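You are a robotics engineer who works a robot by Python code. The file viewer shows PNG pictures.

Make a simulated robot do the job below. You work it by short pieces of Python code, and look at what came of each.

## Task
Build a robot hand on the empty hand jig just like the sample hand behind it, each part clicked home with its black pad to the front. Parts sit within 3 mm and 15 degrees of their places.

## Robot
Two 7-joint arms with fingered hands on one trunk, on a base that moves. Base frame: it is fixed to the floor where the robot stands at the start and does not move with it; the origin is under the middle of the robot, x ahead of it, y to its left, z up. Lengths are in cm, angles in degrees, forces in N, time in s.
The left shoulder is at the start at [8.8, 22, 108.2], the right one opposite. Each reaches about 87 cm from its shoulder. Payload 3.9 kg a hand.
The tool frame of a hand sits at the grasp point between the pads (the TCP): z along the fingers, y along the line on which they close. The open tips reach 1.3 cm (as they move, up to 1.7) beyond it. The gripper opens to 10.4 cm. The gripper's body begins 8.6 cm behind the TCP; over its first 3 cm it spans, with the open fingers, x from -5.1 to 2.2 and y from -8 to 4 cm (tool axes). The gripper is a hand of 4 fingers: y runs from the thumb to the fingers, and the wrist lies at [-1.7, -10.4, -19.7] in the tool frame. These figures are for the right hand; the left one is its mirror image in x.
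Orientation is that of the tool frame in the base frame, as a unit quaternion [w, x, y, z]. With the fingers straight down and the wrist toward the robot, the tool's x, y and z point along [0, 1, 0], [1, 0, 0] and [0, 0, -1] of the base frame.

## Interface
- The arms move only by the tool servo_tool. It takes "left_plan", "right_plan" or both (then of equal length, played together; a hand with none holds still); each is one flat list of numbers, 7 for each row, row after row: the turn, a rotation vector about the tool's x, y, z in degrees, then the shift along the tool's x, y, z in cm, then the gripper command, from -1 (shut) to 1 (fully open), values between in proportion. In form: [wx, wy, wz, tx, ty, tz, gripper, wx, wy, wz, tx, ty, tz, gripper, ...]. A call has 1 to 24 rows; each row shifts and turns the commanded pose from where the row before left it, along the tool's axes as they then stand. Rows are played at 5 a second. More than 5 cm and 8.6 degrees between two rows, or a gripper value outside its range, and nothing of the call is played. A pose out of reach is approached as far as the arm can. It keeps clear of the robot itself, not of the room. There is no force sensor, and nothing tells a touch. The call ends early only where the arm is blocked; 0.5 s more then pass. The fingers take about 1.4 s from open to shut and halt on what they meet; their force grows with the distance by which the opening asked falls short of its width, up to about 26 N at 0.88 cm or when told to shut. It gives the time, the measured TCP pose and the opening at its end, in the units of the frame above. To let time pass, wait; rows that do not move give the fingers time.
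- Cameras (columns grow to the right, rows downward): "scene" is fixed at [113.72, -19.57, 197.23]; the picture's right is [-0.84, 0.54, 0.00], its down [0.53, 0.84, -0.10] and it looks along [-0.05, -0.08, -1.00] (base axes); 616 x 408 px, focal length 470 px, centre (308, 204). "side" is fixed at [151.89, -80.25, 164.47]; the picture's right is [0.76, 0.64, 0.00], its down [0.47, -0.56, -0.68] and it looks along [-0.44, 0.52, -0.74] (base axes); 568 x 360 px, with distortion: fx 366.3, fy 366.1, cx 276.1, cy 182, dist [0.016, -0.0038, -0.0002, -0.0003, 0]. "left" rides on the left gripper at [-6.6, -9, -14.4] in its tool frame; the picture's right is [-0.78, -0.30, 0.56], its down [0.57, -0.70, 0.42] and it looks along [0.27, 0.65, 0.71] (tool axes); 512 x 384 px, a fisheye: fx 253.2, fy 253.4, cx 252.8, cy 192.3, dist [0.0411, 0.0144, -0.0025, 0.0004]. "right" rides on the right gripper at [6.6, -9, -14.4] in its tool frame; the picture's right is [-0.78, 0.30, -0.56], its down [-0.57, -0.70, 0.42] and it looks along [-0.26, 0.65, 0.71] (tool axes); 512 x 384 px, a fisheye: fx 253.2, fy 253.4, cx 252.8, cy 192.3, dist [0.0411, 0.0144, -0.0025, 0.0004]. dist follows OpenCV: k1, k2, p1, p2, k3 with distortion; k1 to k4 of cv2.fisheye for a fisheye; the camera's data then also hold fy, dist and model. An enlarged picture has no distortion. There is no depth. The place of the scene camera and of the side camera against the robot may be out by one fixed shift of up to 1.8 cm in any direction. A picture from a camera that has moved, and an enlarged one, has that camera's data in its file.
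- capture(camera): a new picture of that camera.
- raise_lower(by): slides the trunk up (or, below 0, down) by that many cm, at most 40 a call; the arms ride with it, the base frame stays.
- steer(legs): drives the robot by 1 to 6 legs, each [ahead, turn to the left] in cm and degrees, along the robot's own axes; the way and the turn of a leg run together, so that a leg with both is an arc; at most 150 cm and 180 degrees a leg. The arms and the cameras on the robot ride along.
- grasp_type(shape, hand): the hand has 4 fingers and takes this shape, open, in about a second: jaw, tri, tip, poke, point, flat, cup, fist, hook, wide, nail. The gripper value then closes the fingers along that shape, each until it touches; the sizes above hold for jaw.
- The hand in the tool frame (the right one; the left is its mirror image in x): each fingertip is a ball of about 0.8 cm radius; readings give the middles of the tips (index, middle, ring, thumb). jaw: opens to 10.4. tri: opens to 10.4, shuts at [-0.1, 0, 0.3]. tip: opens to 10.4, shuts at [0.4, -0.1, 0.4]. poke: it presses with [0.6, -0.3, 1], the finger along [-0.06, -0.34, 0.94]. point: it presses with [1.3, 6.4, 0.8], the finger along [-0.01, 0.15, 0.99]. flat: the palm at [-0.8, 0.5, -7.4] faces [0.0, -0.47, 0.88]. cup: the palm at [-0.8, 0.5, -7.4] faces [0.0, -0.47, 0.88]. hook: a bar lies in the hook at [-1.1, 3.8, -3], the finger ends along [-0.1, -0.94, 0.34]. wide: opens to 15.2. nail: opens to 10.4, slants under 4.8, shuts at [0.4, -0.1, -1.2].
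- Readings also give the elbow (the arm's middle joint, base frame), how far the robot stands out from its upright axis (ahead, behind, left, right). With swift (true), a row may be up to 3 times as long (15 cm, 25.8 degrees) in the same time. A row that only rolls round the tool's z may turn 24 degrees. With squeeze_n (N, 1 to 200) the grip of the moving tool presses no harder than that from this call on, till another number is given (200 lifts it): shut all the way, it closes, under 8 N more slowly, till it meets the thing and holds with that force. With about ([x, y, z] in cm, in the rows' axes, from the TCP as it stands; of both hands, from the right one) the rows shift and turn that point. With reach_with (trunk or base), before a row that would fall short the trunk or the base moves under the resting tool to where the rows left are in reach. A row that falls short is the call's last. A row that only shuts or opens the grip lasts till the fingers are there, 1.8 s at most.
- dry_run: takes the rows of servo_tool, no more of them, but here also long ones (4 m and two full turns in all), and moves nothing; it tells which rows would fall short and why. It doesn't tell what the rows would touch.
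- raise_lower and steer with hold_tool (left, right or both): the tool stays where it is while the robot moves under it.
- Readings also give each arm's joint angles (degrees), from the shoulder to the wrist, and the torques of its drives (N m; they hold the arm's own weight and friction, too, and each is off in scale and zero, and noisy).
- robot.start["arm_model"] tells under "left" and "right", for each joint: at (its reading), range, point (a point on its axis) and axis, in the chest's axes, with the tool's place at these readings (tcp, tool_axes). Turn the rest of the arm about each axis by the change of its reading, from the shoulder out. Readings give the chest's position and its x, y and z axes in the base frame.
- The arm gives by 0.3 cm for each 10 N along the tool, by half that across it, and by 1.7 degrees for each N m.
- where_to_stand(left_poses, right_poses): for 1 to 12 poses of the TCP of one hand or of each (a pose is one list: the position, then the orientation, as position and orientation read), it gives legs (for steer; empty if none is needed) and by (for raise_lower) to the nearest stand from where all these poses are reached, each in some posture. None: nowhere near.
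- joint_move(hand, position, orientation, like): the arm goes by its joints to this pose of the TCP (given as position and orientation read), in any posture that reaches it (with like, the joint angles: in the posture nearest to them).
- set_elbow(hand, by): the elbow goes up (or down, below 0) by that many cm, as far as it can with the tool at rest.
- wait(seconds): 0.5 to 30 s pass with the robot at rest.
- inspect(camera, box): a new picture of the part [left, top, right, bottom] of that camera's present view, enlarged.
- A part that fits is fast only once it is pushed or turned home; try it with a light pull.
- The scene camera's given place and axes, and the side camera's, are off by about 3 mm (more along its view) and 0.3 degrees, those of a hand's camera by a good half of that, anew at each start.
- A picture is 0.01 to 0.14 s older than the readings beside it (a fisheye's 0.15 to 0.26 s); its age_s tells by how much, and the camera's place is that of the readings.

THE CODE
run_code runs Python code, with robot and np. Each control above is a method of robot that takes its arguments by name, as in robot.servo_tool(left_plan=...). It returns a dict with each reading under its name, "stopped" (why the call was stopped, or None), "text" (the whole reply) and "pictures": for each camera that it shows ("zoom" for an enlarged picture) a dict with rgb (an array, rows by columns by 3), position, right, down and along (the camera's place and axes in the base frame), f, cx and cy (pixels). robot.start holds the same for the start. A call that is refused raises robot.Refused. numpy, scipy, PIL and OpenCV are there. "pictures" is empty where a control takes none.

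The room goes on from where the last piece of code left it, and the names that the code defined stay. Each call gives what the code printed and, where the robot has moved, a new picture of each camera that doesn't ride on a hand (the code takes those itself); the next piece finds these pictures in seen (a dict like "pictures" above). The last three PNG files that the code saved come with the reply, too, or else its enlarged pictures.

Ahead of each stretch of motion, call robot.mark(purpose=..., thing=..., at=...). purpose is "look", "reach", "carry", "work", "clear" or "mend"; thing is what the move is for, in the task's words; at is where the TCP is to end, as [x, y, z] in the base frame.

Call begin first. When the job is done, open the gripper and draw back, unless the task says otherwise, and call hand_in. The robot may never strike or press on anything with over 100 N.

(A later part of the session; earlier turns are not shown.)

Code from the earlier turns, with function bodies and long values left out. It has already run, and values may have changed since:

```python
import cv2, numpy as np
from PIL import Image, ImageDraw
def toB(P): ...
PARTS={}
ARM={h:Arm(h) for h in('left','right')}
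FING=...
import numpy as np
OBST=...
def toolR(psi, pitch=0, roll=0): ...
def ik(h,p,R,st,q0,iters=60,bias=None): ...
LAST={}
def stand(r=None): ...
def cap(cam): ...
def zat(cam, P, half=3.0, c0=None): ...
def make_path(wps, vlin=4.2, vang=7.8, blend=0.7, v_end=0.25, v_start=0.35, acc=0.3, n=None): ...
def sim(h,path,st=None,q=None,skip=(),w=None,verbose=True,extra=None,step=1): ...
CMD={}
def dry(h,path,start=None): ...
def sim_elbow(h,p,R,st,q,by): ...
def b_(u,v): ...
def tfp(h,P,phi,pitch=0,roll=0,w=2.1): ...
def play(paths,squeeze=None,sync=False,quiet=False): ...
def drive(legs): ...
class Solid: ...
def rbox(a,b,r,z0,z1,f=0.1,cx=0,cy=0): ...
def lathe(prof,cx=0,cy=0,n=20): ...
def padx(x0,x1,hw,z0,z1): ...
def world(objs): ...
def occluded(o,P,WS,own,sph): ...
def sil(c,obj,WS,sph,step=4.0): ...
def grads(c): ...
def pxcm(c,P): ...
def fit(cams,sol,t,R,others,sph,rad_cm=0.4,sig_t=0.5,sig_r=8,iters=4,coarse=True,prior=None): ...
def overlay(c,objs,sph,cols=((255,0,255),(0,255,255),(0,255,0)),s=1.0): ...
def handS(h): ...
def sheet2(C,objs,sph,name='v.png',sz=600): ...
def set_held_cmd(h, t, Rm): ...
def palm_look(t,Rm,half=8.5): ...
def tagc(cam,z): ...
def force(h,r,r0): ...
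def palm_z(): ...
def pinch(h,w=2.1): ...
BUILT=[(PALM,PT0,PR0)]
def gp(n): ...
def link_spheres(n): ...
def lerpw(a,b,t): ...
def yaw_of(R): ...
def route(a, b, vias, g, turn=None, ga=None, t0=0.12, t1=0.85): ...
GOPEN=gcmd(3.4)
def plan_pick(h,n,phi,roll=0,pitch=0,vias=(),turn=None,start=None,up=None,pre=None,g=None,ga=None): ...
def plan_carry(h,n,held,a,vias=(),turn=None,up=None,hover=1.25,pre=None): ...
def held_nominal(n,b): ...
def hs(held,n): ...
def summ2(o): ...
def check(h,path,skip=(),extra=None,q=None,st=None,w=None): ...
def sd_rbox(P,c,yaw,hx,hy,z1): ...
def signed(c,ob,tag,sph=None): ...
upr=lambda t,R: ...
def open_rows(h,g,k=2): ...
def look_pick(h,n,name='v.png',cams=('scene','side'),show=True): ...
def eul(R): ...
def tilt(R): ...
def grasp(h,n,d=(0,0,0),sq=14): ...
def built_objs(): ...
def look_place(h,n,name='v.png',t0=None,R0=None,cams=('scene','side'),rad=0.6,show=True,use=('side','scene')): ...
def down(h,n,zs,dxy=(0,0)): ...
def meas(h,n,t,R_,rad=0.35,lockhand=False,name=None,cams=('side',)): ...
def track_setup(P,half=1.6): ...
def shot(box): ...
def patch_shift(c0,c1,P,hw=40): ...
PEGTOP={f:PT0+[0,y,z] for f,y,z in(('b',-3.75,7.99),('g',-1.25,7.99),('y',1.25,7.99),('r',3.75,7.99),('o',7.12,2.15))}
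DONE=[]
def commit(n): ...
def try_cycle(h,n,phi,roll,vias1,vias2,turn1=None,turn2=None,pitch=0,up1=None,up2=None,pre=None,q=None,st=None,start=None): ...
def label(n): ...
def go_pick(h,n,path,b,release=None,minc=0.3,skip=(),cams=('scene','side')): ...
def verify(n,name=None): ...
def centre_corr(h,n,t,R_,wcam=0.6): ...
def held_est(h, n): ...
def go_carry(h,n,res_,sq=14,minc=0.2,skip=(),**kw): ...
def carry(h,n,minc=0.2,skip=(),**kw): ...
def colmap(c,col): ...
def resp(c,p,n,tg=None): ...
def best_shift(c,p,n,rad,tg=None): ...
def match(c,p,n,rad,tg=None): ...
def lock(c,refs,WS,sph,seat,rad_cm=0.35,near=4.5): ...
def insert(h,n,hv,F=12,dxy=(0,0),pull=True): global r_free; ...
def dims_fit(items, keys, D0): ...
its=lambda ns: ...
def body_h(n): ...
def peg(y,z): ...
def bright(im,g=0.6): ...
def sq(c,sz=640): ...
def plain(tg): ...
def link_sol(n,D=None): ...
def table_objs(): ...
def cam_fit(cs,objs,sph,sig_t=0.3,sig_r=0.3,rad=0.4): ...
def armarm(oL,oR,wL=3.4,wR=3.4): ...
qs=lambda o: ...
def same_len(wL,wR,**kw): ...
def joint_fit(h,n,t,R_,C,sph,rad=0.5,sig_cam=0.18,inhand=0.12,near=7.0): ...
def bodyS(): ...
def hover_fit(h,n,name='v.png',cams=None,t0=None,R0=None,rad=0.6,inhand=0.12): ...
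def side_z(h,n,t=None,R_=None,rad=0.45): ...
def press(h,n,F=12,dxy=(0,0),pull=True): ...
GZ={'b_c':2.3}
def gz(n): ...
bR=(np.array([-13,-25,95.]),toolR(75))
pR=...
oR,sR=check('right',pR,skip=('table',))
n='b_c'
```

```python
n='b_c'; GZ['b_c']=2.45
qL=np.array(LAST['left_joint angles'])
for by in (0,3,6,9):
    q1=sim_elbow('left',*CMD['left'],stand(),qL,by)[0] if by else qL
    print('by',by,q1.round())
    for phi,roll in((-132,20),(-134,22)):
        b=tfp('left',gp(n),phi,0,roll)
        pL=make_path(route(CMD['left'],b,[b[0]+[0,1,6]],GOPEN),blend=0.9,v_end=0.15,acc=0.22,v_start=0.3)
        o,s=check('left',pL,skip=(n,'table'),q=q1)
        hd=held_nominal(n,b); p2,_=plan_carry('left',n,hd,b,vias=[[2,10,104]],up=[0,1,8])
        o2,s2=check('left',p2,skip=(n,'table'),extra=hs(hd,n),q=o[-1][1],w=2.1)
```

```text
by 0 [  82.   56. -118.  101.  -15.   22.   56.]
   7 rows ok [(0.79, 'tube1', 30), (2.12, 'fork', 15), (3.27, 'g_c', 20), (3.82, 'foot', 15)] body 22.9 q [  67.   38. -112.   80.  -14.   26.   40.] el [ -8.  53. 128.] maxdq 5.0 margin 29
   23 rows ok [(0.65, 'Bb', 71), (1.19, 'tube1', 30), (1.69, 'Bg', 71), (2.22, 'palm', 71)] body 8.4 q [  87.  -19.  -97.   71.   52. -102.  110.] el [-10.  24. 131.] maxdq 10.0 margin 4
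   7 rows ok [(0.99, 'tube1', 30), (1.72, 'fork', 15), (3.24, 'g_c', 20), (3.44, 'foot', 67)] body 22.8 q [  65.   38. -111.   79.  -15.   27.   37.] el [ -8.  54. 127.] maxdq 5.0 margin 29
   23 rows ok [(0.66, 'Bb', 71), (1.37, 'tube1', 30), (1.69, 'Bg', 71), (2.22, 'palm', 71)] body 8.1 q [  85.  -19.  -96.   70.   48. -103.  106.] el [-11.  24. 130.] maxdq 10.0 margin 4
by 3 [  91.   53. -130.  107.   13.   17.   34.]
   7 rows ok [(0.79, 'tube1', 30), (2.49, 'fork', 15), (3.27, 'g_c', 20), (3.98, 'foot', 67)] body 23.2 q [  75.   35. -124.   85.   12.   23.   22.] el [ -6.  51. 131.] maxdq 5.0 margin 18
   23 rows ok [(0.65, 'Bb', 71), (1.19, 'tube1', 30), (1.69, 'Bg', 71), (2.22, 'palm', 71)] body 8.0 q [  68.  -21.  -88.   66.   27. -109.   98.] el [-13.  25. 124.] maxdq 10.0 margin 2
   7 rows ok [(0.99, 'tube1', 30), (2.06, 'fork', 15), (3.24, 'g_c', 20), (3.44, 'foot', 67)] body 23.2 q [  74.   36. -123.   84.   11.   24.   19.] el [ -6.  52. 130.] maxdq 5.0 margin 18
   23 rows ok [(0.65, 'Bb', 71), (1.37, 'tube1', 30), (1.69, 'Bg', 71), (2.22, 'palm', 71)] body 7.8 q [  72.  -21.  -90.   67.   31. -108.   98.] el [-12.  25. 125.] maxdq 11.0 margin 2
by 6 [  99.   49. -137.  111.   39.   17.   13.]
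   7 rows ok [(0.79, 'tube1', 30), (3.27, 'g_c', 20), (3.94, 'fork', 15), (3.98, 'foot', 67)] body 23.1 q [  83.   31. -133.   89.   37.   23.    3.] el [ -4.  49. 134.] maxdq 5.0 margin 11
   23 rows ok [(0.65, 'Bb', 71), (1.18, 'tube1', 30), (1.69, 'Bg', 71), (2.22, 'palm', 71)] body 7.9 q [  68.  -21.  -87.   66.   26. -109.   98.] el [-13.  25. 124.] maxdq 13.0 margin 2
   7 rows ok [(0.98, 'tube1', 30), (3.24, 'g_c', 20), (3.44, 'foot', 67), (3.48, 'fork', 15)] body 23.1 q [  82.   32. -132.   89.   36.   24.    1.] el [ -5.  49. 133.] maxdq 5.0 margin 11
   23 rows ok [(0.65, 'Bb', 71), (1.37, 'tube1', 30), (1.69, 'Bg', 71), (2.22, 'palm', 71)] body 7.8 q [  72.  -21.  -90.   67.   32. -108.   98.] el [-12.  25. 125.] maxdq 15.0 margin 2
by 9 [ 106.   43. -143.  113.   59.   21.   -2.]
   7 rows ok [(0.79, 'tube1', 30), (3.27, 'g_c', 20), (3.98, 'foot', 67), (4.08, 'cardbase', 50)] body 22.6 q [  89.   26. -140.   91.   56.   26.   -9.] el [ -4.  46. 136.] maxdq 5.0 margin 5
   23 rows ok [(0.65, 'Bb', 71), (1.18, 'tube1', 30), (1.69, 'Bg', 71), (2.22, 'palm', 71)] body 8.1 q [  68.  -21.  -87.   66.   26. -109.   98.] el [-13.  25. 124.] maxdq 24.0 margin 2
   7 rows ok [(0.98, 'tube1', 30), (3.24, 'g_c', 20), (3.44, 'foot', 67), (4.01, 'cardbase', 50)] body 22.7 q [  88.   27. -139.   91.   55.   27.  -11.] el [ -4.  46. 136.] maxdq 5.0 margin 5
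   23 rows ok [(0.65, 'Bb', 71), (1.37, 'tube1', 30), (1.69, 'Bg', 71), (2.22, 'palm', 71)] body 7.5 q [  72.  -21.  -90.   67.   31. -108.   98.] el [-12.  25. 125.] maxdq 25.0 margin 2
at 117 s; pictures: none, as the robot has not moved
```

```python
n='b_c'
for phi,roll in((-132,20),(-135,17)):
    b=tfp('left',gp(n),phi,0,roll)
    pL=make_path(route(CMD['left'],b,[b[0]+[0,1,6]],GOPEN),blend=0.9,v_end=0.15,acc=0.22,v_start=0.3)
    o,s=check('left',pL,skip=(n,'table'))
    hd=held_nominal(n,b); p2,bb=plan_carry('left',n,hd,b,vias=[[2,10,104]],up=[0,1,8])
    p2=p2+[(bb[0]-[0,0,2],bb[1],-1)]
    o2,s2=check('left',p2,skip=(n,'table','Bb','Bg','palm'),extra=hs(hd,n),q=o[-1][1],w=2.1)
    print(dry('left',pL+p2,CMD['left']))
print('RIGHT')
for n,phis,rolls in(('b_c',(54,48),(0,10,18)),('g_c',(-155,),(0,)),('r_b',(57,),(0,)),('b_b',(73,),(0,10))):
    for phi in phis:
        for roll in rolls:
            try_cycle('right',n,phi,roll*-1,[[0,8,104]],[[0,8,106]],up1=[0,0,5],up2=[0,0,8])
```

```text
7 rows ok [(0.79, 'tube1', 30), (2.12, 'fork', 15), (3.27, 'g_c', 20), (3.82, 'foot', 15)] body 22.9 q [  67.   38. -112.   80.  -14.   26.   40.] el [ -8.  53. 128.] maxdq 5.0 margin 29
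   24 rows ok [(1.19, 'tube1', 30), (2.64, 'Br', 71), (2.66, 'fork', 15), (2.75, 'By', 71)] body 8.4 q [  86.  -20. -100.   68.   52. -100.  111.] el [-11.  24. 130.] maxdq 10.0 margin 3
left hand would fall short: row 22, 23, 24 (row 22: the arm would meet the robot's body; short by 1.0 cm and 3.0 degrees; no clear posture reaches the last pose from here; it does with the tool turned by [0.0, -14.0, -5.0] degrees about the base axes; with reach_with the robot looks for a place from which the rows are in reach)
False
   7 rows ok [(0.71, 'tube1', 30), (3.34, 'g_c', 20), (3.6, 'fork', 15), (3.98, 'cardbase', 50)] body 22.7 q [  70.   35. -115.   76.  -14.   31.   42.] el [ -7.  52. 128.] maxdq 6.0 margin 29
   24 rows ok [(1.09, 'tube1', 30), (2.64, 'Br', 71), (2.75, 'By', 71), (3.98, 'g_c', 20)] body 8.8 q [  93.  -17. -103.   75.   57.  -93.  115.] el [-10.  24. 133.] maxdq 9.0 margin 6
left hand would fall short: row 23, 24 (row 23: the arm would meet the robot's body; short by 0.8 cm and 1.0 degrees; the last pose is in reach with the trunk moved by -5.0 cm; with reach_with the robot looks for a place from which the rows are in reach)
False
RIGHT
b_c phi 54 roll 0
   22 rows ok [(0.75, 'By', 50), (1.05, 'Br', 15), (1.25, 'Bg', 50), (1.38, 'tube1', 40)] body 21.7 q [  85.   38. -138.  101.  -22.  -28.  137.] el [ -4. -11. 136.] maxdq 25.0 margin 7
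   23 rows ok [(0.65, 'Bb', 71), (1.69, 'Bg', 71), (1.73, 'tube1', 40), (2.02, 'Br', 15)] body 20.6 q [  80.   70. -108.   92.  -54.   83.   37.] el [-12. -23. 140.] maxdq 10.0 margin 6
b_c phi 54 roll -10
   22 rows ok [(0.75, 'By', 50), (1.25, 'Bg', 50), (1.32, 'Br', 26), (1.51, 'tube1', 40)] body 20.3 q [  85.   35. -139.  105.  -13.  -42.  125.] el [ -3.  -9. 135.] maxdq 27.0 margin 6
   23 rows ok [(0.65, 'Bb', 71), (1.69, 'Bg', 71), (1.94, 'tube1', 49), (2.22, 'palm', 71)] body 18.5 q [  72.   74. -101.   91.  -52.   84.   28.] el [-14. -25. 138.] maxdq 12.0 margin 6
b_c phi 54 roll -18
   23 rows ok [(0.74, 'By', 50), (1.23, 'Bg', 50), (1.3, 'Br', 26), (1.56, 'palm', 50)] body 19.4 q [  87.   29. -142.  106.   -8.  -53.  123.] el [ -3.  -6. 135.] maxdq 27.0 margin 3
   23 rows ok [(0.65, 'Bb', 71), (1.69, 'Bg', 71), (2.03, 'tube1', 50), (2.22, 'palm', 71)] body 17.3 q [ 59.  75. -85.  90. -53.  88.  23.] el [-16. -26. 135.] maxdq 23.0 margin 3
b_c phi 48 roll 0
   23 rows ok [(0.75, 'By', 50), (1.03, 'tube1', 40), (1.24, 'Bg', 50), (1.32, 'Br', 26)] body 21.3 q [  90.   33. -143.  102.  -18.  -34.  145.] el [ -3.  -8. 137.] maxdq 23.0 margin 3
   23 rows ok [(0.65, 'Bb', 71), (1.43, 'tube1', 40), (1.69, 'Bg', 71), (2.22, 'palm', 71)] body 20.0 q [  77.   72. -105.   92.  -54.   82.   41.] el [-12. -24. 139.] maxdq 11.0 margin 2
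b_c phi 48 roll -10
   23 rows ok [(0.75, 'By', 50), (1.24, 'Bg', 50), (1.29, 'tube1', 40), (1.32, 'Br', 26)] body 19.8 q [  87.   32. -140.  106.   -7.  -47.  128.] el [ -3.  -7. 136.] maxdq 25.0 margin 3
   23 rows ok [(0.65, 'Bb', 71), (1.69, 'Bg', 71), (1.85, 'tube1', 40), (2.22, 'palm', 71)] body 17.9 q [  71.   76. -100.   92.  -50.   81.   31.] el [-14. -25. 138.] maxdq 13.0 margin 3
b_c phi 48 roll -18
   23 rows ok [(0.75, 'By', 50), (1.24, 'Bg', 50), (1.32, 'Br', 26), (1.6, 'palm', 50)] body 19.0 q [  82.   32. -135.  107.   -4.  -58.  116.] el [ -3.  -8. 133.] maxdq 24.0 margin 9
   23 rows ok [(0.65, 'Bb', 71), (1.69, 'Bg', 71), (2.19, 'tube1', 50), (2.22, 'palm', 71)] body 16.6 q [ 61.  78. -90.  91. -49.  83.  25.] el [-16. -27. 136.] maxdq 18.0 margin 6
g_c phi -155 roll 0
   11 rows ok [(0.73, 'By', 50), (1.23, 'Bg', 50), (1.29, 'Br', 26), (1.53, 'palm', 50)] body 21.6 q [  66.   30. -102.   70.  -70.   82.   36.] el [ -5.  -8. 126.] maxdq 6.0 margin 27
   11 rows ok [(0.65, 'Bg', 71), (1.69, 'Bb', 71), (1.69, 'By', 71), (2.21, 'tube1', 46)] body 21.9 q [ 71.  68. -95.  92. -60.  86.  44.] el [-12. -23. 136.] maxdq 7.0 margin 25
r_b phi 57 roll 0
   22 rows ok [(0.74, 'By', 50), (1.24, 'Bg', 50), (1.31, 'Br', 26), (1.58, 'palm', 50)] body 16.6 q [  91.   19. -140.  105.   -9.  -40.  139.] el [ -2.  -1. 136.] maxdq 27.0 margin 6
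   22 rows ok [(0.65, 'Br', 71), (1.68, 'By', 71), (2.2, 'palm', 71), (2.77, 'b_b', 49)] body 15.3 q [  81.   60. -107.   92.  -52.   80.   46.] el [ -8. -19. 138.] maxdq 11.0 margin 7
b_b phi 73 roll 0
   20 rows ok [(0.51, 'r_b', 20), (0.74, 'By', 50), (0.78, 'Br', 15), (1.24, 'Bg', 50)] body 17.7 q [  88.   30. -143.  101.  -40.  -27.  145.] el [ -3.  -7. 136.] maxdq 27.0 margin 4
   20 rows ok [(0.65, 'Bb', 71), (1.0, 'r_b', 22), (1.69, 'Bg', 71), (1.69, 'Br', 15)] body 16.2 q [ 70.  69. -97.  90. -60.  86.  39.] el [-12. -24. 137.] maxdq 18.0 margin 3
b_b phi 73 roll -10
   20 rows ok [(0.22, 'r_b', 20), (0.74, 'By', 50), (1.24, 'Bg', 50), (1.31, 'Br', 26)] body 16.7 q [  81.   34. -138.  107.  -27.  -39.  118.] el [ -4.  -9. 133.] maxdq 30.0 margin 6
   20 rows ok [(0.65, 'Bb', 71), (0.83, 'r_b', 22), (1.69, 'Bg', 71), (2.22, 'palm', 71)] body 14.9 q [ 69.  73. -98.  90. -53.  84.  28.] el [-14. -25. 137.] maxdq 15.0 margin 7
at 117 s; pictures: scene, side
```

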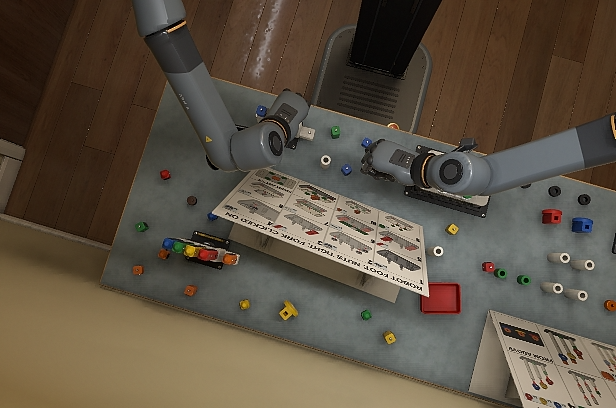

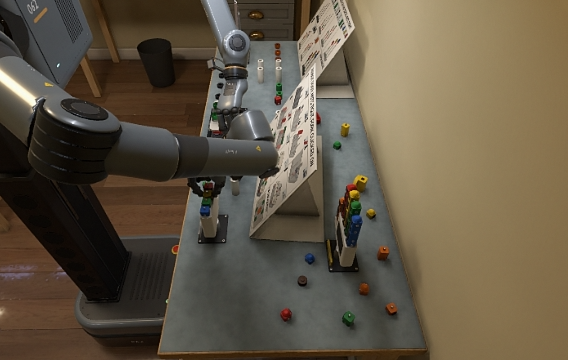

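```python
def shifted(path,d): return [(p+np.array(d),R,g) for p,R,g in path]
st0=stand()
for dz in (-5,-8,-11):
    st=st0+[0,0,0,dz]; print('=== trunk',dz)
    q=np.array(LAST['left_joint angles']); start=(CMD['left'][0]+[0,0,0],CMD['left'][1])
    for k in np.linspace(0,1,6): q,_=ik('left',*start,st0+[0,0,0,dz*k],q)
    allp=[]
    for n,phi,roll,v1,v2 in(('b_c',-132,20,None,[[2,10,104]]),('g_c',25,10,[[-3,6,106]],[[-2,8,104]])):
        b=tfp('left',gp(n),phi,0,roll)
        pL=make_path(route(start,b,[b[0]+[0,1,6]] if v1 is None else [start[0]+[0,0,4]]+v1+[b[0]+[0,0,5]],GOPEN),blend=0.9,v_end=0.15,acc=0.22,v_start=0.3)
        o,s=check('left',pL,skip=(n,'table'),q=q,st=st)
        hd=held_nominal(n,b); p2,bb=plan_carry('left',n,hd,b,vias=v2,up=[0,1,8])
        p2=p2+[(bb[0]-[0,0,2],bb[1],-1)]
        o2,s2=check('left',p2,skip=(n,'table','Bb','Bg','palm'),extra=hs(hd,n),q=o[-1][1],w=2.1,st=st)
        allp+=pL+p2; q=o2[-1][1]; start=bb
        print(n,dry('left',shifted(allp,[0,0,-dz]),CMD['left']))
```

```text
=== trunk -5
   7 rows ok [(0.79, 'tube1', 30), (2.26, 'fork', 15), (3.27, 'g_c', 20), (3.72, 'foot', 15)] body 24.1 q [  73.   43. -113.   88.  -15.   25.   45.] el [ -7.  55. 127.] maxdq 4.0 margin 27
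   24 rows ok [(1.19, 'tube1', 30), (2.64, 'Br', 71), (2.75, 'By', 71), (2.79, 'fork', 15)] body 8.6 q [ 108.  -17. -101.   76.   73.  -93.  116.] el [-11.  22. 134.] maxdq 10.0 margin 6
left hand would fall short: row 22, 23, 24 (row 22: the arm would meet the robot's body; short by 1.0 cm and 3.0 degrees; no clear posture reaches the last pose from here; it does with the tool turned by [0.0, -14.0, -5.0] degrees about the base axes; with reach_with the robot looks for a place from which the rows are in reach)
b_c False
   12 rows ok [(2.24, 'tube1', 20), (3.18, 'palm', 41), (3.44, 'Br', 62), (3.46, 'Bg', 67)] body 6.8 q [  91.   -0. -115.  100.   70.  -92.  158.] el [ -5.  32. 129.] maxdq 9.0 margin 9
   12 rows ok [(0.42, 'By', 71), (2.54, 'Br', 71), (2.54, 'tube1', 20), (4.39, 'b_c', 22)] body 7.9 q [ 106.   -6. -101.   91.   70.  -90.  130.] el [ -8.  27. 135.] maxdq 6.0 margin 14
left hand would fall short: row 13, 14 (row 13: the arm would meet the robot's body; short by 1.1 cm and 2.0 degrees; another posture of the arm reaches the last pose; with reach_with the robot looks for a place from which the rows are in reach)
g_c False
=== trunk -8
   7 rows ok [(0.79, 'tube1', 30), (2.38, 'fork', 15), (3.27, 'g_c', 20), (3.71, 'foot', 15)] body 24.6 q [  77.   45. -114.   92.  -15.   25.   48.] el [ -7.  55. 126.] maxdq 4.0 margin 26
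   24 rows ok [(1.19, 'tube1', 30), (2.64, 'Br', 71), (2.75, 'By', 71), (2.9, 'fork', 15)] body 8.7 q [ 122.  -16. -103.   79.   86.  -86.  117.] el [-13.  21. 136.] maxdq 9.0 margin 7
left hand would fall short: row 22, 23, 24 (row 22: the arm would meet the robot's body; short by 1.0 cm and 3.0 degrees; no clear posture reaches the last pose from here; it does with the tool turned by [0.0, -14.0, -5.0] degrees about the base axes; with reach_with the robot looks for a place from which the rows are in reach)
b_c False
   12 rows ok [(2.24, 'tube1', 20), (3.18, 'palm', 41), (3.44, 'Br', 62), (3.47, 'Bg', 67)] body 6.8 q [ 109.   -4. -118.  104.   85.  -79.  161.] el [ -7.  28. 134.] maxdq 9.0 margin 10
   12 rows ok [(0.42, 'By', 71), (2.54, 'Br', 71), (2.54, 'tube1', 20), (4.4, 'b_c', 22)] body 7.9 q [ 121.   -6. -103.   93.   83.  -81.  131.] el [-10.  25. 139.] maxdq 6.0 margin 11
left hand would fall short: row 13, 14 (row 13: the arm would meet the robot's body; short by 1.1 cm and 2.0 degrees; another posture of the arm reaches the last pose; with reach_with the robot looks for a place from which the rows are in reach)
g_c False
=== trunk -11
   7 rows ok [(0.79, 'tube1', 30), (2.53, 'fork', 15), (3.27, 'g_c', 20), (3.71, 'foot', 15)] body 24.8 q [  82.   48. -115.   96.  -16.   26.   50.] el [ -7.  56. 125.] maxdq 4.0 margin 25
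   24 rows ok [(1.19, 'tube1', 30), (2.64, 'Br', 71), (2.75, 'By', 71), (3.04, 'fork', 15)] body 8.3 q [ 137.  -16. -105.   81.  100.  -78.  115.] el [-16.  20. 138.] maxdq 11.0 margin 7
left hand would fall short: row 21, 22, 23, 24 (row 21: the arm would meet the other arm; short by 0.4 cm and 2.0 degrees; no clear posture reaches the last pose from here; it does with the tool turned by [0.0, -14.0, -5.0] degrees about the base axes; with reach_with the robot looks for a place from which the rows are in reach)
b_c False
   12 rows ok [(2.24, 'tube1', 20), (3.18, 'palm', 41), (3.44, 'Br', 62), (3.47, 'Bg', 67)] body 6.7 q [ 129.  -10. -120.  107.  101.  -65.  159.] el [-12.  23. 137.] maxdq 9.0 margin 11
   12 rows ok [(0.42, 'By', 71), (2.54, 'Br', 71), (2.54, 'tube1', 20), (4.4, 'b_c', 22)] body 7.7 q [ 138.   -6. -107.   95.   98.  -70.  129.] el [-15.  23. 141.] maxdq 6.0 margin 13
left hand would fall short: row 12, 13, 14, 15 (row 12: the arm would meet the other arm; short by 0.6 cm and 3.0 degrees; another posture of the arm reaches the last pose; with reach_with the robot looks for a place from which the rows are in reach)
g_c False
at 117 s; pictures: scene, side
```

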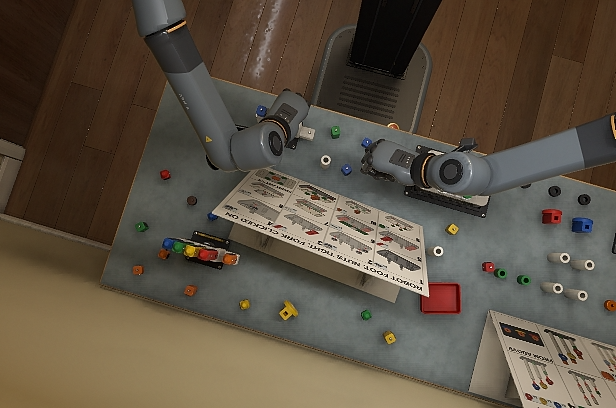

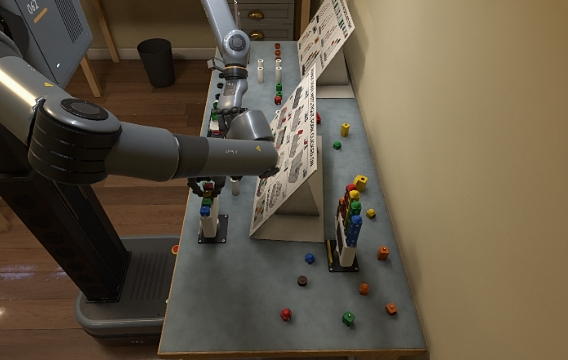

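```python
robot.mark(purpose='clear',thing=label('y_a'),at=list(toB(bR[0])))
play({'right':open_rows('right',GOPEN)},quiet=True)
play({'right':pR})
n='b_c'
for phi,roll in((-132,20),):
    b=tfp('left',gp(n),phi,0,roll)
    pL=make_path(route(CMD['left'],b,[b[0]+[0,1,6]],GOPEN),blend=0.9,v_end=0.15,acc=0.22,v_start=0.3)
    o,s=check('left',pL,skip=(n,'table'))
    hd=held_nominal(n,b); p2,bb=plan_carry('left',n,hd,b,vias=[[2,10,104]],up=[0,1,8])
    p2=p2+[(bb[0]-[0,0,2],bb[1],-1)]
    o2,s2=check('left',p2,skip=(n,'table','Bb','Bg','palm'),extra=hs(hd,n),q=o[-1][1],w=2.1)
    print(dry('left',pL+p2,CMD['left']))
for m in DONE: verify(m)
C={cam:zat(cam,[0,0,96],7) for cam in('side','scene','right','left')}
for c in C.values(): c['rgb']=bright(c['rgb'],0.72)
sheet2(C,[BUILT],bodyS(),'v.png',sz=470)
```

```text
t=122.2 right p [-12.86 -24.84  94.79] err (array([ 0.14,  0.16, -0.21]), array([-0.11, -0.2 ,  0.07])) w 3.46 q [  40.  111. -110.  104.   -5.   42.   32.] el [-32. -30. 144.] st [-40.98  19.89   1.35 136.34] [(9.5, 'table', 26), (18.63, 'palm', 20), (18.91, 'Bb', 29)]
   7 rows ok [(0.79, 'tube1', 30), (2.11, 'fork', 15), (3.27, 'g_c', 20), (3.83, 'foot', 15)] body 22.7 q [  66.   37. -112.   79.  -14.   26.   39.] el [ -8.  53. 128.] maxdq 5.0 margin 29
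   24 rows ok [(1.19, 'tube1', 30), (2.64, 'Br', 71), (2.66, 'fork', 15), (2.75, 'By', 71)] body 8.4 q [  84.  -21. -100.   67.   50. -100.  110.] el [-11.  24. 130.] maxdq 10.0 margin 2
left hand would fall short: row 22, 23, 24 (row 22: the arm would meet the robot's body; short by 1.0 cm and 3.0 degrees; no clear posture reaches the last pose from here; it does with the tool turned by [0.0, -14.0, -5.0] degrees about the base axes; with reach_with the robot looks for a place from which the rows are in reach)
False
verify b_d [ 0.02 -0.04  0.09] [ -1.5   1.1 178.5] [(('scene', 157, 0.81), 0.17), (('side', 153, 0.92), 0.11)]
verify g_d [ 0.03 -0.03 -0.02] [ -1.2   2.2 177.1] [(('scene', 147, 0.87), 0.15), (('side', 116, 0.85), 0.11)]
verify r_c [-0.   -0.04 -0.02] [ -0.4   2.5 179.4] [(('scene', 149, 0.84), 0.14), (('side', 113, 0.83), 0.11)]
verify y_a [ 0.03 -0.02 -0.01] [ -1.4   1.9 180.9] [(('scene', 145, 0.8), 0.14), (('side', 122, 0.76), 0.16)]
at 122 s; pictures: scene, side, v.png
```

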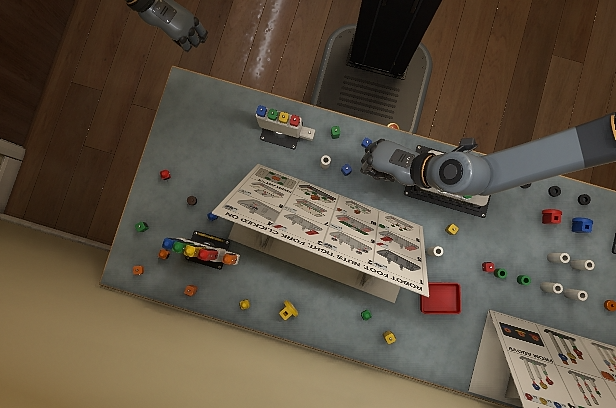

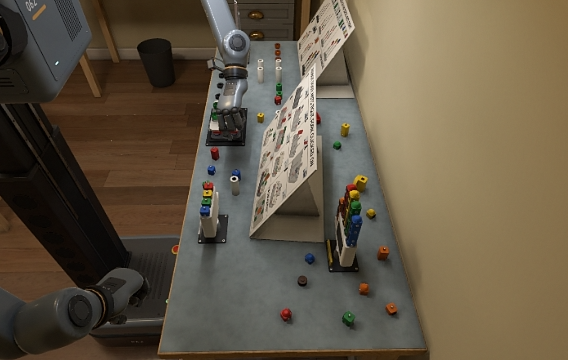

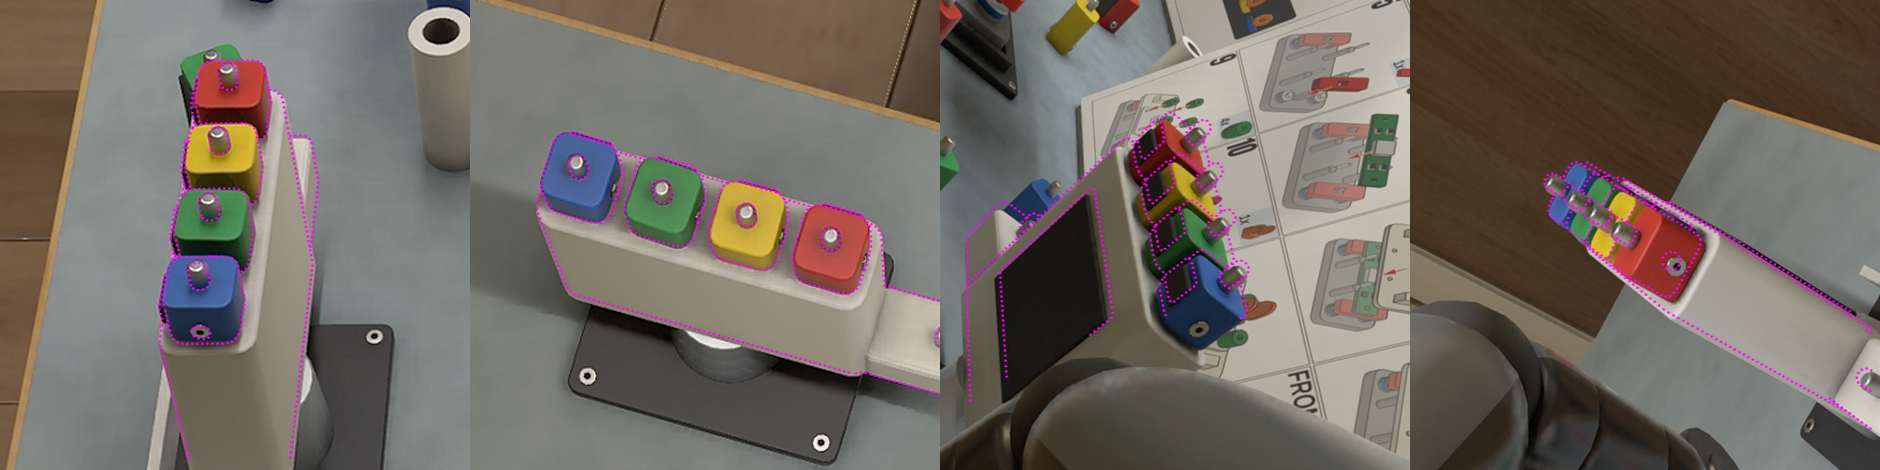

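```python
import copy
SEAT={}
for f in FING:
    z=PEGTOP[f].copy()
    for m in FING[f][0]:
        if m in DONE: continue
        SEAT[m]=z.copy(); z=z+[0,0,body_h(m)]
def seq_sim(h,items,st,q,start,hover=1.25):
    # items: (n,phi,roll,vias1,vias2,turn1,turn2); virtual commits are undone afterwards
    keep=(dict(OBST),copy.deepcopy(PEGTOP),list(BUILT),list(DONE)); allp=[]
    try:
        for n,phi,roll,v1,v2,t1,t2 in items:
            print(n,phi,roll); PEGTOP[n[0]]=SEAT[n].copy()
            b=tfp(h,gp(n),phi,0,roll)
            pL=make_path(route(start,b,[b[0]+[0,1,6]] if v1 is None else [start[0]+[0,0,4]]+v1+[b[0]+[0,0,6]],GOPEN,turn=t1),blend=0.9,v_end=0.15,acc=0.22,v_start=0.3)
            o,s=check(h,pL,skip=(n,'table'),q=q,st=st); OBST.pop(n,None)
            hd=held_nominal(n,b); p2,bb=plan_carry(h,n,hd,b,vias=v2,up=[0,0,8],turn=t2)
            o2,s2=check(h,p2,skip=(n,'table'),extra=hs(hd,n),q=o[-1][1],w=2.1,st=st)
            start=(bb[0]-[0,0,hover],bb[1]); o3=sim(h,[(start[0],start[1],-1)],st=st,q=o2[-1][1],skip=('table','B'+n[0]),w=2.1,verbose=False); print('     seated',o3[0][0],o3[0][2][:2],o3[0][1].round())
            q=o3[0][1]; commit(n); allp+=pL+p2
    finally:
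        OBST.clear(); OBST.update(keep[0]); PEGTOP.update(keep[1]); BUILT[:]=keep[2]; DONE[:]=keep[3]
    return q,start,allp
def hold_q(h,st1):
    st0=stand(); q=np.array(LAST[h+'_joint angles'])
    for k in np.linspace(0,1,10): q,ok=ik(h,*CMD[h],st0+(np.array(st1)-st0)*k,q)
    return q
for hd_ in (-14,-22):
    st=stand(); st[2]=hd_; print('==== heading',hd_)
    seq_sim('left',[('b_c',-132,20,None,[[2,10,104]],None,None),('g_c',25,5,[[-3,7,105]],[[-2,8,104]],None,None),('r_b',-123,10,[[-2,15,104]],[[-2,14,104]],None,None),('b_b',-107,5,[[-2,12,106]],[[-2,10,107]],None,None),('r_d',15,10,[[3,20,108],[12,45,104]],[[10,40,106],[2,15,109]],None,None)],st,hold_q('left',st),CMD['left'])
```

```text
==== heading -14
b_c -132 20
   7 rows ok [(0.79, 'tube1', 30), (2.08, 'fork', 15), (3.27, 'g_c', 20), (3.98, 'foot', 67)] body 24.7 q [  56.   58. -107.   93.  -13.   19.   34.] el [ -4.  54. 129.] maxdq 5.0 margin 31
   23 rows ok [(0.65, 'Bb', 71), (1.09, 'tube1', 30), (1.69, 'Bg', 71), (2.22, 'palm', 71)] body 11.6 q [  78.    0.  -94.   86.   48. -111.  118.] el [ -4.  24. 129.] maxdq 14.0 margin 3
     seated True [(2.19, 'Bg', 50), (3.02, 'palm', 26)] [  77.   -1.  -95.   84.   48. -109.  118.]
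g_c 25 5
   12 rows ok [(0.69, 'Bb', 50), (2.47, 'tube1', 20), (3.32, 'Bg', 50), (3.75, 'palm', 46)] body 10.1 q [  69.   18. -113.  105.   50.  -99.  166.] el [ -1.  34. 126.] maxdq 10.0 margin 2
   11 rows ok [(0.37, 'Bb', 71), (0.65, 'Bg', 71), (1.69, 'By', 71), (2.22, 'palm', 71)] body 10.1 q [  86.   13. -100.  104.   55.  -98.  139.] el [ -0.  28. 134.] maxdq 6.0 margin 6
     seated True [(0.91, 'Bb', 26), (2.35, 'By', 50)] [  85.   12. -101.  103.   54.  -97.  140.]
r_b -123 10
   22 rows ok [(0.3, 'fork', 15), (0.65, 'Bg', 50), (1.27, 'Bb', 50), (1.28, 'foot', 44)] body 10.6 q [ 40.  74. -94. 104. -40.  20.  60.] el [-10.  62. 130.] maxdq 14.0 margin 3
   22 rows ok [(0.65, 'Br', 71), (1.29, 'fork', 15), (1.36, 'foot', 44), (1.68, 'By', 71)] body 9.3 q [  86.   18. -102.  111.   56. -102.  139.] el [  1.  30. 135.] maxdq 21.0 margin 2
     seated True [(2.16, 'By', 26), (2.86, 'Bg', 47)] [  85.   17. -103.  110.   55. -101.  139.]
b_b -107 5
   20 rows ok [(0.34, 'fork', 15), (0.65, 'Br', 50), (3.15, 'Bg', 49), (3.3, 'By', 50)] body 9.0 q [  51.   64. -106.  103.  -47.    4.   90.] el [ -6.  57. 129.] maxdq 10.0 margin 3
   20 rows ok [(0.65, 'Bb', 71), (1.15, 'Bg', 71), (1.21, 'fork', 15), (2.74, 'Br', 71)] body 11.8 q [ 107.    7. -108.  101.   74.  -84.  144.] el [ -3.  23. 143.] maxdq 11.0 margin 4
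     seated True [(1.05, 'Bg', 50), (4.82, 'Br', 37)] [ 106.    5. -109.  100.   73.  -83.  145.]
r_d 15 10
   22 rows FAIL [(0.62, 'gtube1', 32), (0.66, 'Bb', 50), (1.92, 'Bg', 26), (3.1, 'gtube2', 37)] body 12.4 q [  73.   71. -141.   95.   14.  -44.  144.] el [ -5.  58. 137.] maxdq 18.0 margin 2
   20 rows FAIL [(0.56, 'gtube1', 73), (0.65, 'Br', 71), (3.44, 'Bg', 71), (3.81, 'gtube2', 37)] body 12.5 q [ 118.   13. -117.  116.   76.  -75.  147.] el [ -4.  24. 150.] maxdq 13.0 margin 2
     seated True [(3.28, 'Bg', 26), (4.35, 'By', 26)] [ 117.   11. -118.  115.   75.  -75.  147.]
==== heading -22
b_c -132 20
   7 rows ok [(0.79, 'tube1', 30), (2.21, 'fork', 15), (3.27, 'g_c', 20), (3.98, 'foot', 67)] body 23.6 q [  48.   69. -102.  100.   -9.   16.   28.] el [ -2.  54. 130.] maxdq 5.0 margin 26
   23 rows ok [(0.65, 'Bb', 71), (1.09, 'tube1', 30), (1.69, 'Bg', 71), (2.22, 'palm', 71)] body 11.1 q [  79.   10.  -95.   94.   53. -112.  125.] el [ -0.  22. 131.] maxdq 21.0 margin 2
     seated True [(2.18, 'Bg', 50), (3.01, 'palm', 26)] [  78.    9.  -96.   93.   53. -111.  125.]
g_c 25 5
   12 rows ok [(0.69, 'Bb', 50), (2.47, 'tube1', 20), (3.32, 'Bg', 50), (3.75, 'palm', 46)] body 10.8 q [  63.   28. -110.  110.   46. -102.  169.] el [  1.  34. 125.] maxdq 10.0 margin 3
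   11 rows ok [(0.37, 'Bb', 71), (0.65, 'Bg', 71), (1.69, 'By', 71), (2.22, 'palm', 71)] body 10.4 q [  81.   23.  -98.  111.   52. -103.  142.] el [  3.  27. 133.] maxdq 6.0 margin 3
     seated True [(0.91, 'Bb', 26), (2.34, 'By', 50)] [  80.   22. -100.  109.   51. -102.  143.]
r_b -123 10
   22 rows ok [(0.65, 'Bg', 50), (1.27, 'Bb', 50), (1.28, 'foot', 44), (1.97, 'b_b', 23)] body -1.6 q [-22.  -1.   5. 120.  44. -96. -97.] el [-34.  40. 108.] maxdq 48.0 margin 2
   22 rows FAIL [(0.65, 'Br', 71), (1.35, 'foot', 44), (1.68, 'By', 71), (2.2, 'palm', 71)] body -3.0 q [ -4. -21. -44.  96. -60. -99.  60.] el [-30.  27. 110.] maxdq 13.0 margin 2
     seated True [(2.15, 'By', 26), (2.84, 'Bg', 47)] [ -4. -20. -44.  95. -60. -98.  61.]
b_b -107 5
   20 rows ok [(0.65, 'Br', 50), (3.14, 'Bg', 49), (3.29, 'By', 50), (4.26, 'palm', 50)] body 1.0 q [-16.  44. -30. 122.  51. -50. -46.] el [-24.  57. 115.] maxdq 11.0 margin 2
   20 rows ok [(0.65, 'Bb', 71), (1.15, 'Bg', 71), (2.74, 'Br', 71), (5.14, 'tube1', 37)] body 1.3 q [  13.  -20.  -47.   87.  -46. -107.   72.] el [-24.  24. 111.] maxdq 12.0 margin 3
     seated True [(1.05, 'Bg', 50), (4.82, 'Br', 37)] [  12.  -20.  -47.   86.  -46. -106.   73.]
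r_d 15 10
   22 rows ok [(0.63, 'gtube1', 32), (0.64, 'Bb', 50), (1.1, 'fork', 13), (1.93, 'Bg', 26)] body 2.3 q [-13.  18.  11.  92. -15. -57.  46.] el [-26.  48. 109.] maxdq 8.0 margin 2
   20 rows ok [(0.57, 'gtube1', 73), (0.65, 'Br', 71), (2.07, 'fork', 13), (3.44, 'Bg', 71)] body 3.8 q [   6.  -12.  -49.  102.  -49. -109.   60.] el [-25.  29. 109.] maxdq 7.0 margin 3
     seated True [(3.28, 'Bg', 26), (4.35, 'By', 26)] [   5.  -11.  -49.  101.  -48. -107.   62.]
at 122 s; pictures: none, as the robot has not moved
```

```python
LS=[('b_c',-132,20,None,[[2,10,104]],None,None),('g_c',25,0,[[-3,7,105]],[[-2,8,104]],None,None),('r_b',-123,0,[[-2,15,104]],[[-2,14,104]],None,None),('b_b',-107,0,[[-2,12,106]],[[-2,10,107]],None,None),('r_d',15,5,[[3,20,108],[12,45,104]],[[10,40,106],[2,15,109]],None,None)]
for st in ([-49,19.7,1.35,136],[-49,19.7,1.35,128],[-50,21,-12,130]):
    st=np.array(st,float); print('==== ',st)
    seq_sim('left',LS,st,hold_q('left',st),CMD['left'])
print('=== RIGHT')
RS=[('b_c',54,-8,[[-9,0,106],[0,12,101]],[[1,9,104]],None,None),('g_c',-155,0,[[-2,6,105]],[[-2,8,104]],None,None),('r_b',57,0,[[-2,15,106]],[[-2,14,104]],None,None),('b_b',73,0,[[-2,12,107]],[[-2,10,107]],None,None)]
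_=seq_sim('right',RS,stand(),np.array(LAST['right_joint angles']),CMD['right'])
```

```text
', 71), (1.87, 'foot', 44), (2.21, 'palm', 71)] body 16.7 q [ 83.  10. -97.  94.  44. -86. 123.] el [-12.  37. 132.] maxdq 10.0 margin 6
     seated True [(2.16, 'By', 26), (2.92, 'palm', 26)] [ 82.   9. -99.  93.  43. -85. 123.]
b_b -107 0
   20 rows ok [(0.66, 'Br', 50), (2.63, 'fork', 15), (3.28, 'Bg', 49), (3.32, 'By', 50)] body 16.6 q [  81.   32. -132.   84.   24.   18.   46.] el [-13.  49. 133.] maxdq 9.0 margin 14
   20 rows ok [(0.65, 'Bb', 71), (1.15, 'Bg', 71), (2.76, 'Br', 71), (3.36, 'fork', 15)] body 16.6 q [ 90.  -4. -96.  78.  53. -85. 121.] el [-14.  30. 134.] maxdq 9.0 margin 13
     seated True [(1.05, 'Bg', 50), (4.35, 'Br', 37)] [ 89.  -5. -97.  77.  52. -84. 121.]
r_d 15 5
   22 rows ok [(0.5, 'gtube1', 32), (0.66, 'Bb', 50), (1.93, 'Bg', 26), (2.62, 'gtube2', 37)] body 17.2 q [  62.   48. -110.   66.   32.  -38.  108.] el [-18.  58. 128.] maxdq 9.0 margin 19
   20 rows ok [(0.57, 'gtube1', 73), (0.65, 'Br', 71), (3.34, 'gtube2', 37), (3.44, 'Bg', 71)] body 16.7 q [ 90.  10. -98.  95.  50. -87. 119.] el [-12.  36. 136.] maxdq 8.0 margin 25
     seated True [(3.27, 'Bg', 26), (4.35, 'By', 26)] [ 89.   9. -99.  94.  49. -86. 119.]
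====  [-49.    19.7    1.35 128.  ]
b_c -132 20
   7 rows ok [(0.79, 'tube1', 30), (2.25, 'fork', 15), (3.27, 'g_c', 20), (3.73, 'foot', 15)] body 23.5 q [  78.   37. -113.   72.   -9.   38.   45.] el [-13.  51. 125.] maxdq 4.0 margin 29
   23 rows ok [(0.65, 'Bb', 71), (1.09, 'tube1', 30), (1.69, 'Bg', 71), (2.22, 'palm', 71)] body 10.2 q [ 127.  -18. -113.   67.   96.  -75.  105.] el [-22.  20. 137.] maxdq 11.0 margin 5
     seated True [(2.18, 'Bg', 50), (3.01, 'palm', 26)] [ 126.  -19. -114.   66.   96.  -75.  105.]
g_c 25 0
   12 rows ok [(0.69, 'Bb', 50), (2.72, 'tube1', 20), (3.31, 'Bg', 50), (3.35, 'b_b', 37)] body 10.2 q [ 120.   -6. -130.  101.   85.  -56.  164.] el [-17.  26. 138.] maxdq 12.0 margin 5
   11 rows ok [(0.37, 'Bb', 71), (0.65, 'Bg', 71), (1.69, 'By', 71), (2.22, 'palm', 71)] body 13.5 q [ 131.   -2. -115.   91.   89.  -58.  130.] el [-20.  25. 143.] maxdq 7.0 margin 8
     seated True [(0.9, 'Bb', 50), (2.35, 'By', 50)] [ 130.   -3. -116.   91.   88.  -57.  131.]
r_b -123 0
   22 rows ok [(0.65, 'Bg', 50), (1.26, 'Bb', 50), (1.31, 'fork', 15), (1.75, 'foot', 44)] body 13.5 q [  88.   46. -128.   86.   -9.   39.   61.] el [-14.  55. 131.] maxdq 11.0 margin 12
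   22 rows ok [(0.65, 'Br', 71), (1.68, 'By', 71), (1.86, 'foot', 44), (2.2, 'palm', 71)] body 13.6 q [ 137.    3. -121.  103.   88.  -49.  136.] el [-21.  27. 147.] maxdq 12.0 margin 11
     seated True [(2.15, 'By', 26), (2.92, 'palm', 26)] [ 136.    1. -122.  102.   87.  -49.  138.]
b_b -107 0
   20 rows ok [(0.65, 'Br', 50), (0.76, 'fork', 15), (3.27, 'Bg', 49), (3.31, 'By', 50)] body 13.6 q [  83.   44. -121.   90.  -16.   22.   81.] el [-14.  54. 128.] maxdq 12.0 margin 11
   20 rows ok [(0.65, 'Bb', 71), (1.15, 'Bg', 71), (1.58, 'fork', 15), (2.76, 'Br', 71)] body 6.5 q [ 150.  -15. -123.   83.  119.  -44.  120.] el [-28.  19. 145.] maxdq 41.0 margin 7
     seated True [(1.05, 'Bg', 50), (4.35, 'Br', 37)] [ 149.  -17. -124.   83.  118.  -44.  121.]
r_d 15 5
   22 rows ok [(0.49, 'gtube1', 32), (0.65, 'Bb', 50), (1.93, 'Bg', 26), (2.61, 'gtube2', 37)] body 6.5 q [  89.   50. -141.   81.   41.  -32.  123.] el [-16.  57. 132.] maxdq 20.0 margin 2
   20 rows ok [(0.56, 'gtube1', 71), (0.65, 'Br', 71), (3.33, 'gtube2', 37), (3.44, 'Bg', 71)] body 16.5 q [ 126.   10. -111.  102.   80.  -66.  125.] el [-17.  31. 144.] maxdq 7.0 margin 3
     seated True [(3.27, 'Bg', 26), (4.35, 'By', 26)] [ 125.    9. -112.  102.   79.  -66.  126.]
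====  [-50.  21. -12. 130.]
b_c -132 20
   7 rows ok [(0.79, 'tube1', 30), (2.14, 'fork', 15), (3.27, 'g_c', 20), (3.79, 'foot', 15)] body 25.4 q [  70.   53. -111.   81.   -8.   32.   41.] el [-10.  52. 127.] maxdq 4.0 margin 28
   23 rows ok [(0.65, 'Bb', 71), (1.09, 'tube1', 30), (1.69, 'Bg', 71), (2.22, 'palm', 71)] body 17.8 q [ 109.   -1. -109.   77.   79.  -87.  112.] el [-15.  22. 136.] maxdq 9.0 margin 18
     seated True [(2.18, 'Bg', 50), (3.01, 'palm', 26)] [ 107.   -2. -110.   76.   78.  -86.  113.]
g_c 25 0
   12 rows ok [(0.7, 'Bb', 50), (2.72, 'tube1', 20), (3.32, 'Bg', 50), (3.35, 'b_b', 37)] body 17.7 q [  94.   19. -122.  106.   65.  -79.  166.] el [ -9.  32. 132.] maxdq 11.0 margin 6
   11 rows ok [(0.37, 'Bb', 71), (0.65, 'Bg', 71), (1.69, 'By', 71), (2.22, 'palm', 71)] body 17.6 q [ 108.   17. -109.   99.   70.  -76.  135.] el [-11.  29. 139.] maxdq 6.0 margin 6
     seated True [(0.9, 'Bb', 26), (2.35, 'By', 50)] [ 107.   16. -110.   98.   69.  -75.  135.]
r_b -123 0
   22 rows ok [(0.66, 'Bg', 50), (1.27, 'Bb', 50), (1.75, 'foot', 44), (1.8, 'b_b', 23)] body 19.8 q [  88.   59. -139.   96.    5.   31.   48.] el [-11.  53. 134.] maxdq 8.0 margin 4
   22 rows ok [(0.65, 'Br', 71), (1.68, 'By', 71), (1.86, 'foot', 44), (2.2, 'palm', 71)] body 19.3 q [ 106.   26. -110.  110.   65.  -77.  137.] el [ -9.  34. 140.] maxdq 9.0 margin 3
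     seated True [(2.15, 'By', 26), (2.92, 'palm', 26)] [ 105.   25. -111.  109.   64.  -76.  138.]
b_b -107 0
   20 rows ok [(0.66, 'Br', 50), (1.36, 'fork', 15), (3.28, 'Bg', 49), (3.32, 'By', 50)] body 18.7 q [  80.   57. -127.  100.    3.   14.   62.] el [-10.  53. 131.] maxdq 8.0 margin 11
   20 rows ok [(0.65, 'Bb', 71), (1.15, 'Bg', 71), (2.14, 'fork', 15), (2.77, 'Br', 71)] body 18.1 q [ 117.   11. -112.   94.   81.  -71.  134.] el [-13.  26. 143.] maxdq 8.0 margin 13
     seated True [(1.05, 'Bg', 50), (4.35, 'Br', 37)] [ 116.   10. -113.   93.   80.  -70.  134.]
r_d 15 5
   22 rows ok [(0.49, 'gtube1', 32), (0.66, 'Bb', 50), (1.92, 'Bg', 26), (2.61, 'gtube2', 37)] body 18.1 q [  82.   68. -140.   87.   30.  -34.  131.] el [-13.  58. 133.] maxdq 7.0 margin 3
   20 rows ok [(0.56, 'gtube1', 71), (0.65, 'Br', 71), (3.33, 'gtube2', 37), (3.44, 'Bg', 71)] body 19.3 q [ 115.   24. -113.  109.   73.  -74.  131.] el [-11.  32. 144.] maxdq 7.0 margin 2
     seated True [(3.27, 'Bg', 26), (4.35, 'By', 26)] [ 114.   23. -114.  109.   71.  -73.  132.]
=== RIGHT
b_c 54 -8
   19 rows FAIL [(1.47, 'tube1', 40), (2.1, 'Br', 15), (2.64, 'By', 15), (3.06, 'g_c', 46)] body 10.0 q [  75.   41. -129.  104.  -12.  -39.  112.] el [ -5. -13. 132.] maxdq 56.0 margin 2
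   23 rows ok [(0.65, 'Bb', 71), (1.69, 'Bg', 71), (1.91, 'tube1', 49), (2.22, 'palm', 71)] body 19.3 q [  83.   71. -115.   92.  -47.   79.   26.] el [-12. -23. 141.] maxdq 9.0 margin 15
     seated True [(2.26, 'Bg', 50), (2.99, 'palm', 50)] [  81.   70. -115.   90.  -47.   78.   25.]
g_c -155 0
   12 rows ok [(0.63, 'Bb', 50), (1.78, 'tube1', 44), (3.39, 'Bg', 50), (3.71, 'Br', 50)] body 22.0 q [  76.   27. -117.   70.  -55.   73.   31.] el [ -4.  -6. 130.] maxdq 8.0 margin 30
   11 rows ok [(0.37, 'Bb', 71), (0.65, 'Bg', 71), (1.69, 'By', 71), (2.2, 'tube1', 46)] body 22.3 q [  86.   65. -117.   92.  -49.   78.   37.] el [-10. -21. 141.] maxdq 7.0 margin 30
     seated True [(0.87, 'Bb', 50), (2.35, 'By', 50)] [  85.   64. -117.   91.  -49.   77.   37.]
r_b 57 0
   22 rows ok [(0.6, 'Bg', 50), (1.21, 'Bb', 50), (2.28, 'b_b', 49), (2.71, 'footplate', 26)] body 15.9 q [  90.   19. -140.  104.   -9.  -40.  139.] el [ -2.  -1. 136.] maxdq 10.0 margin 7
   22 rows ok [(0.65, 'Br', 71), (1.68, 'By', 71), (2.2, 'palm', 71), (2.77, 'b_b', 49)] body 15.4 q [  81.   60. -107.   91.  -52.   79.   45.] el [ -8. -19. 139.] maxdq 11.0 margin 7
     seated True [(2.15, 'By', 50), (2.89, 'palm', 50)] [  80.   59. -108.   90.  -52.   78.   44.]
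b_b 73 0
   20 rows ok [(-1.98, 'Br', 15), (0.93, 'Bg', 15), (1.3, 'By', 15), (2.09, 'palm', 15)] body 17.3 q [  84.   33. -139.  101.  -38.  -25.  139.] el [ -3.  -8. 135.] maxdq 12.0 margin 6
   20 rows ok [(-1.41, 'Br', 15), (0.65, 'Bb', 71), (1.15, 'Bg', 71), (2.17, 'By', 15)] body 16.3 q [  76.   72. -101.   93.  -57.   87.   39.] el [-12. -24. 139.] maxdq 14.0 margin 6
     seated True [(1.02, 'Bg', 50), (4.36, 'Br', 37)] [  75.   70. -101.   92.  -58.   86.   39.]
at 122 s; pictures: none, as the robot has not moved
```

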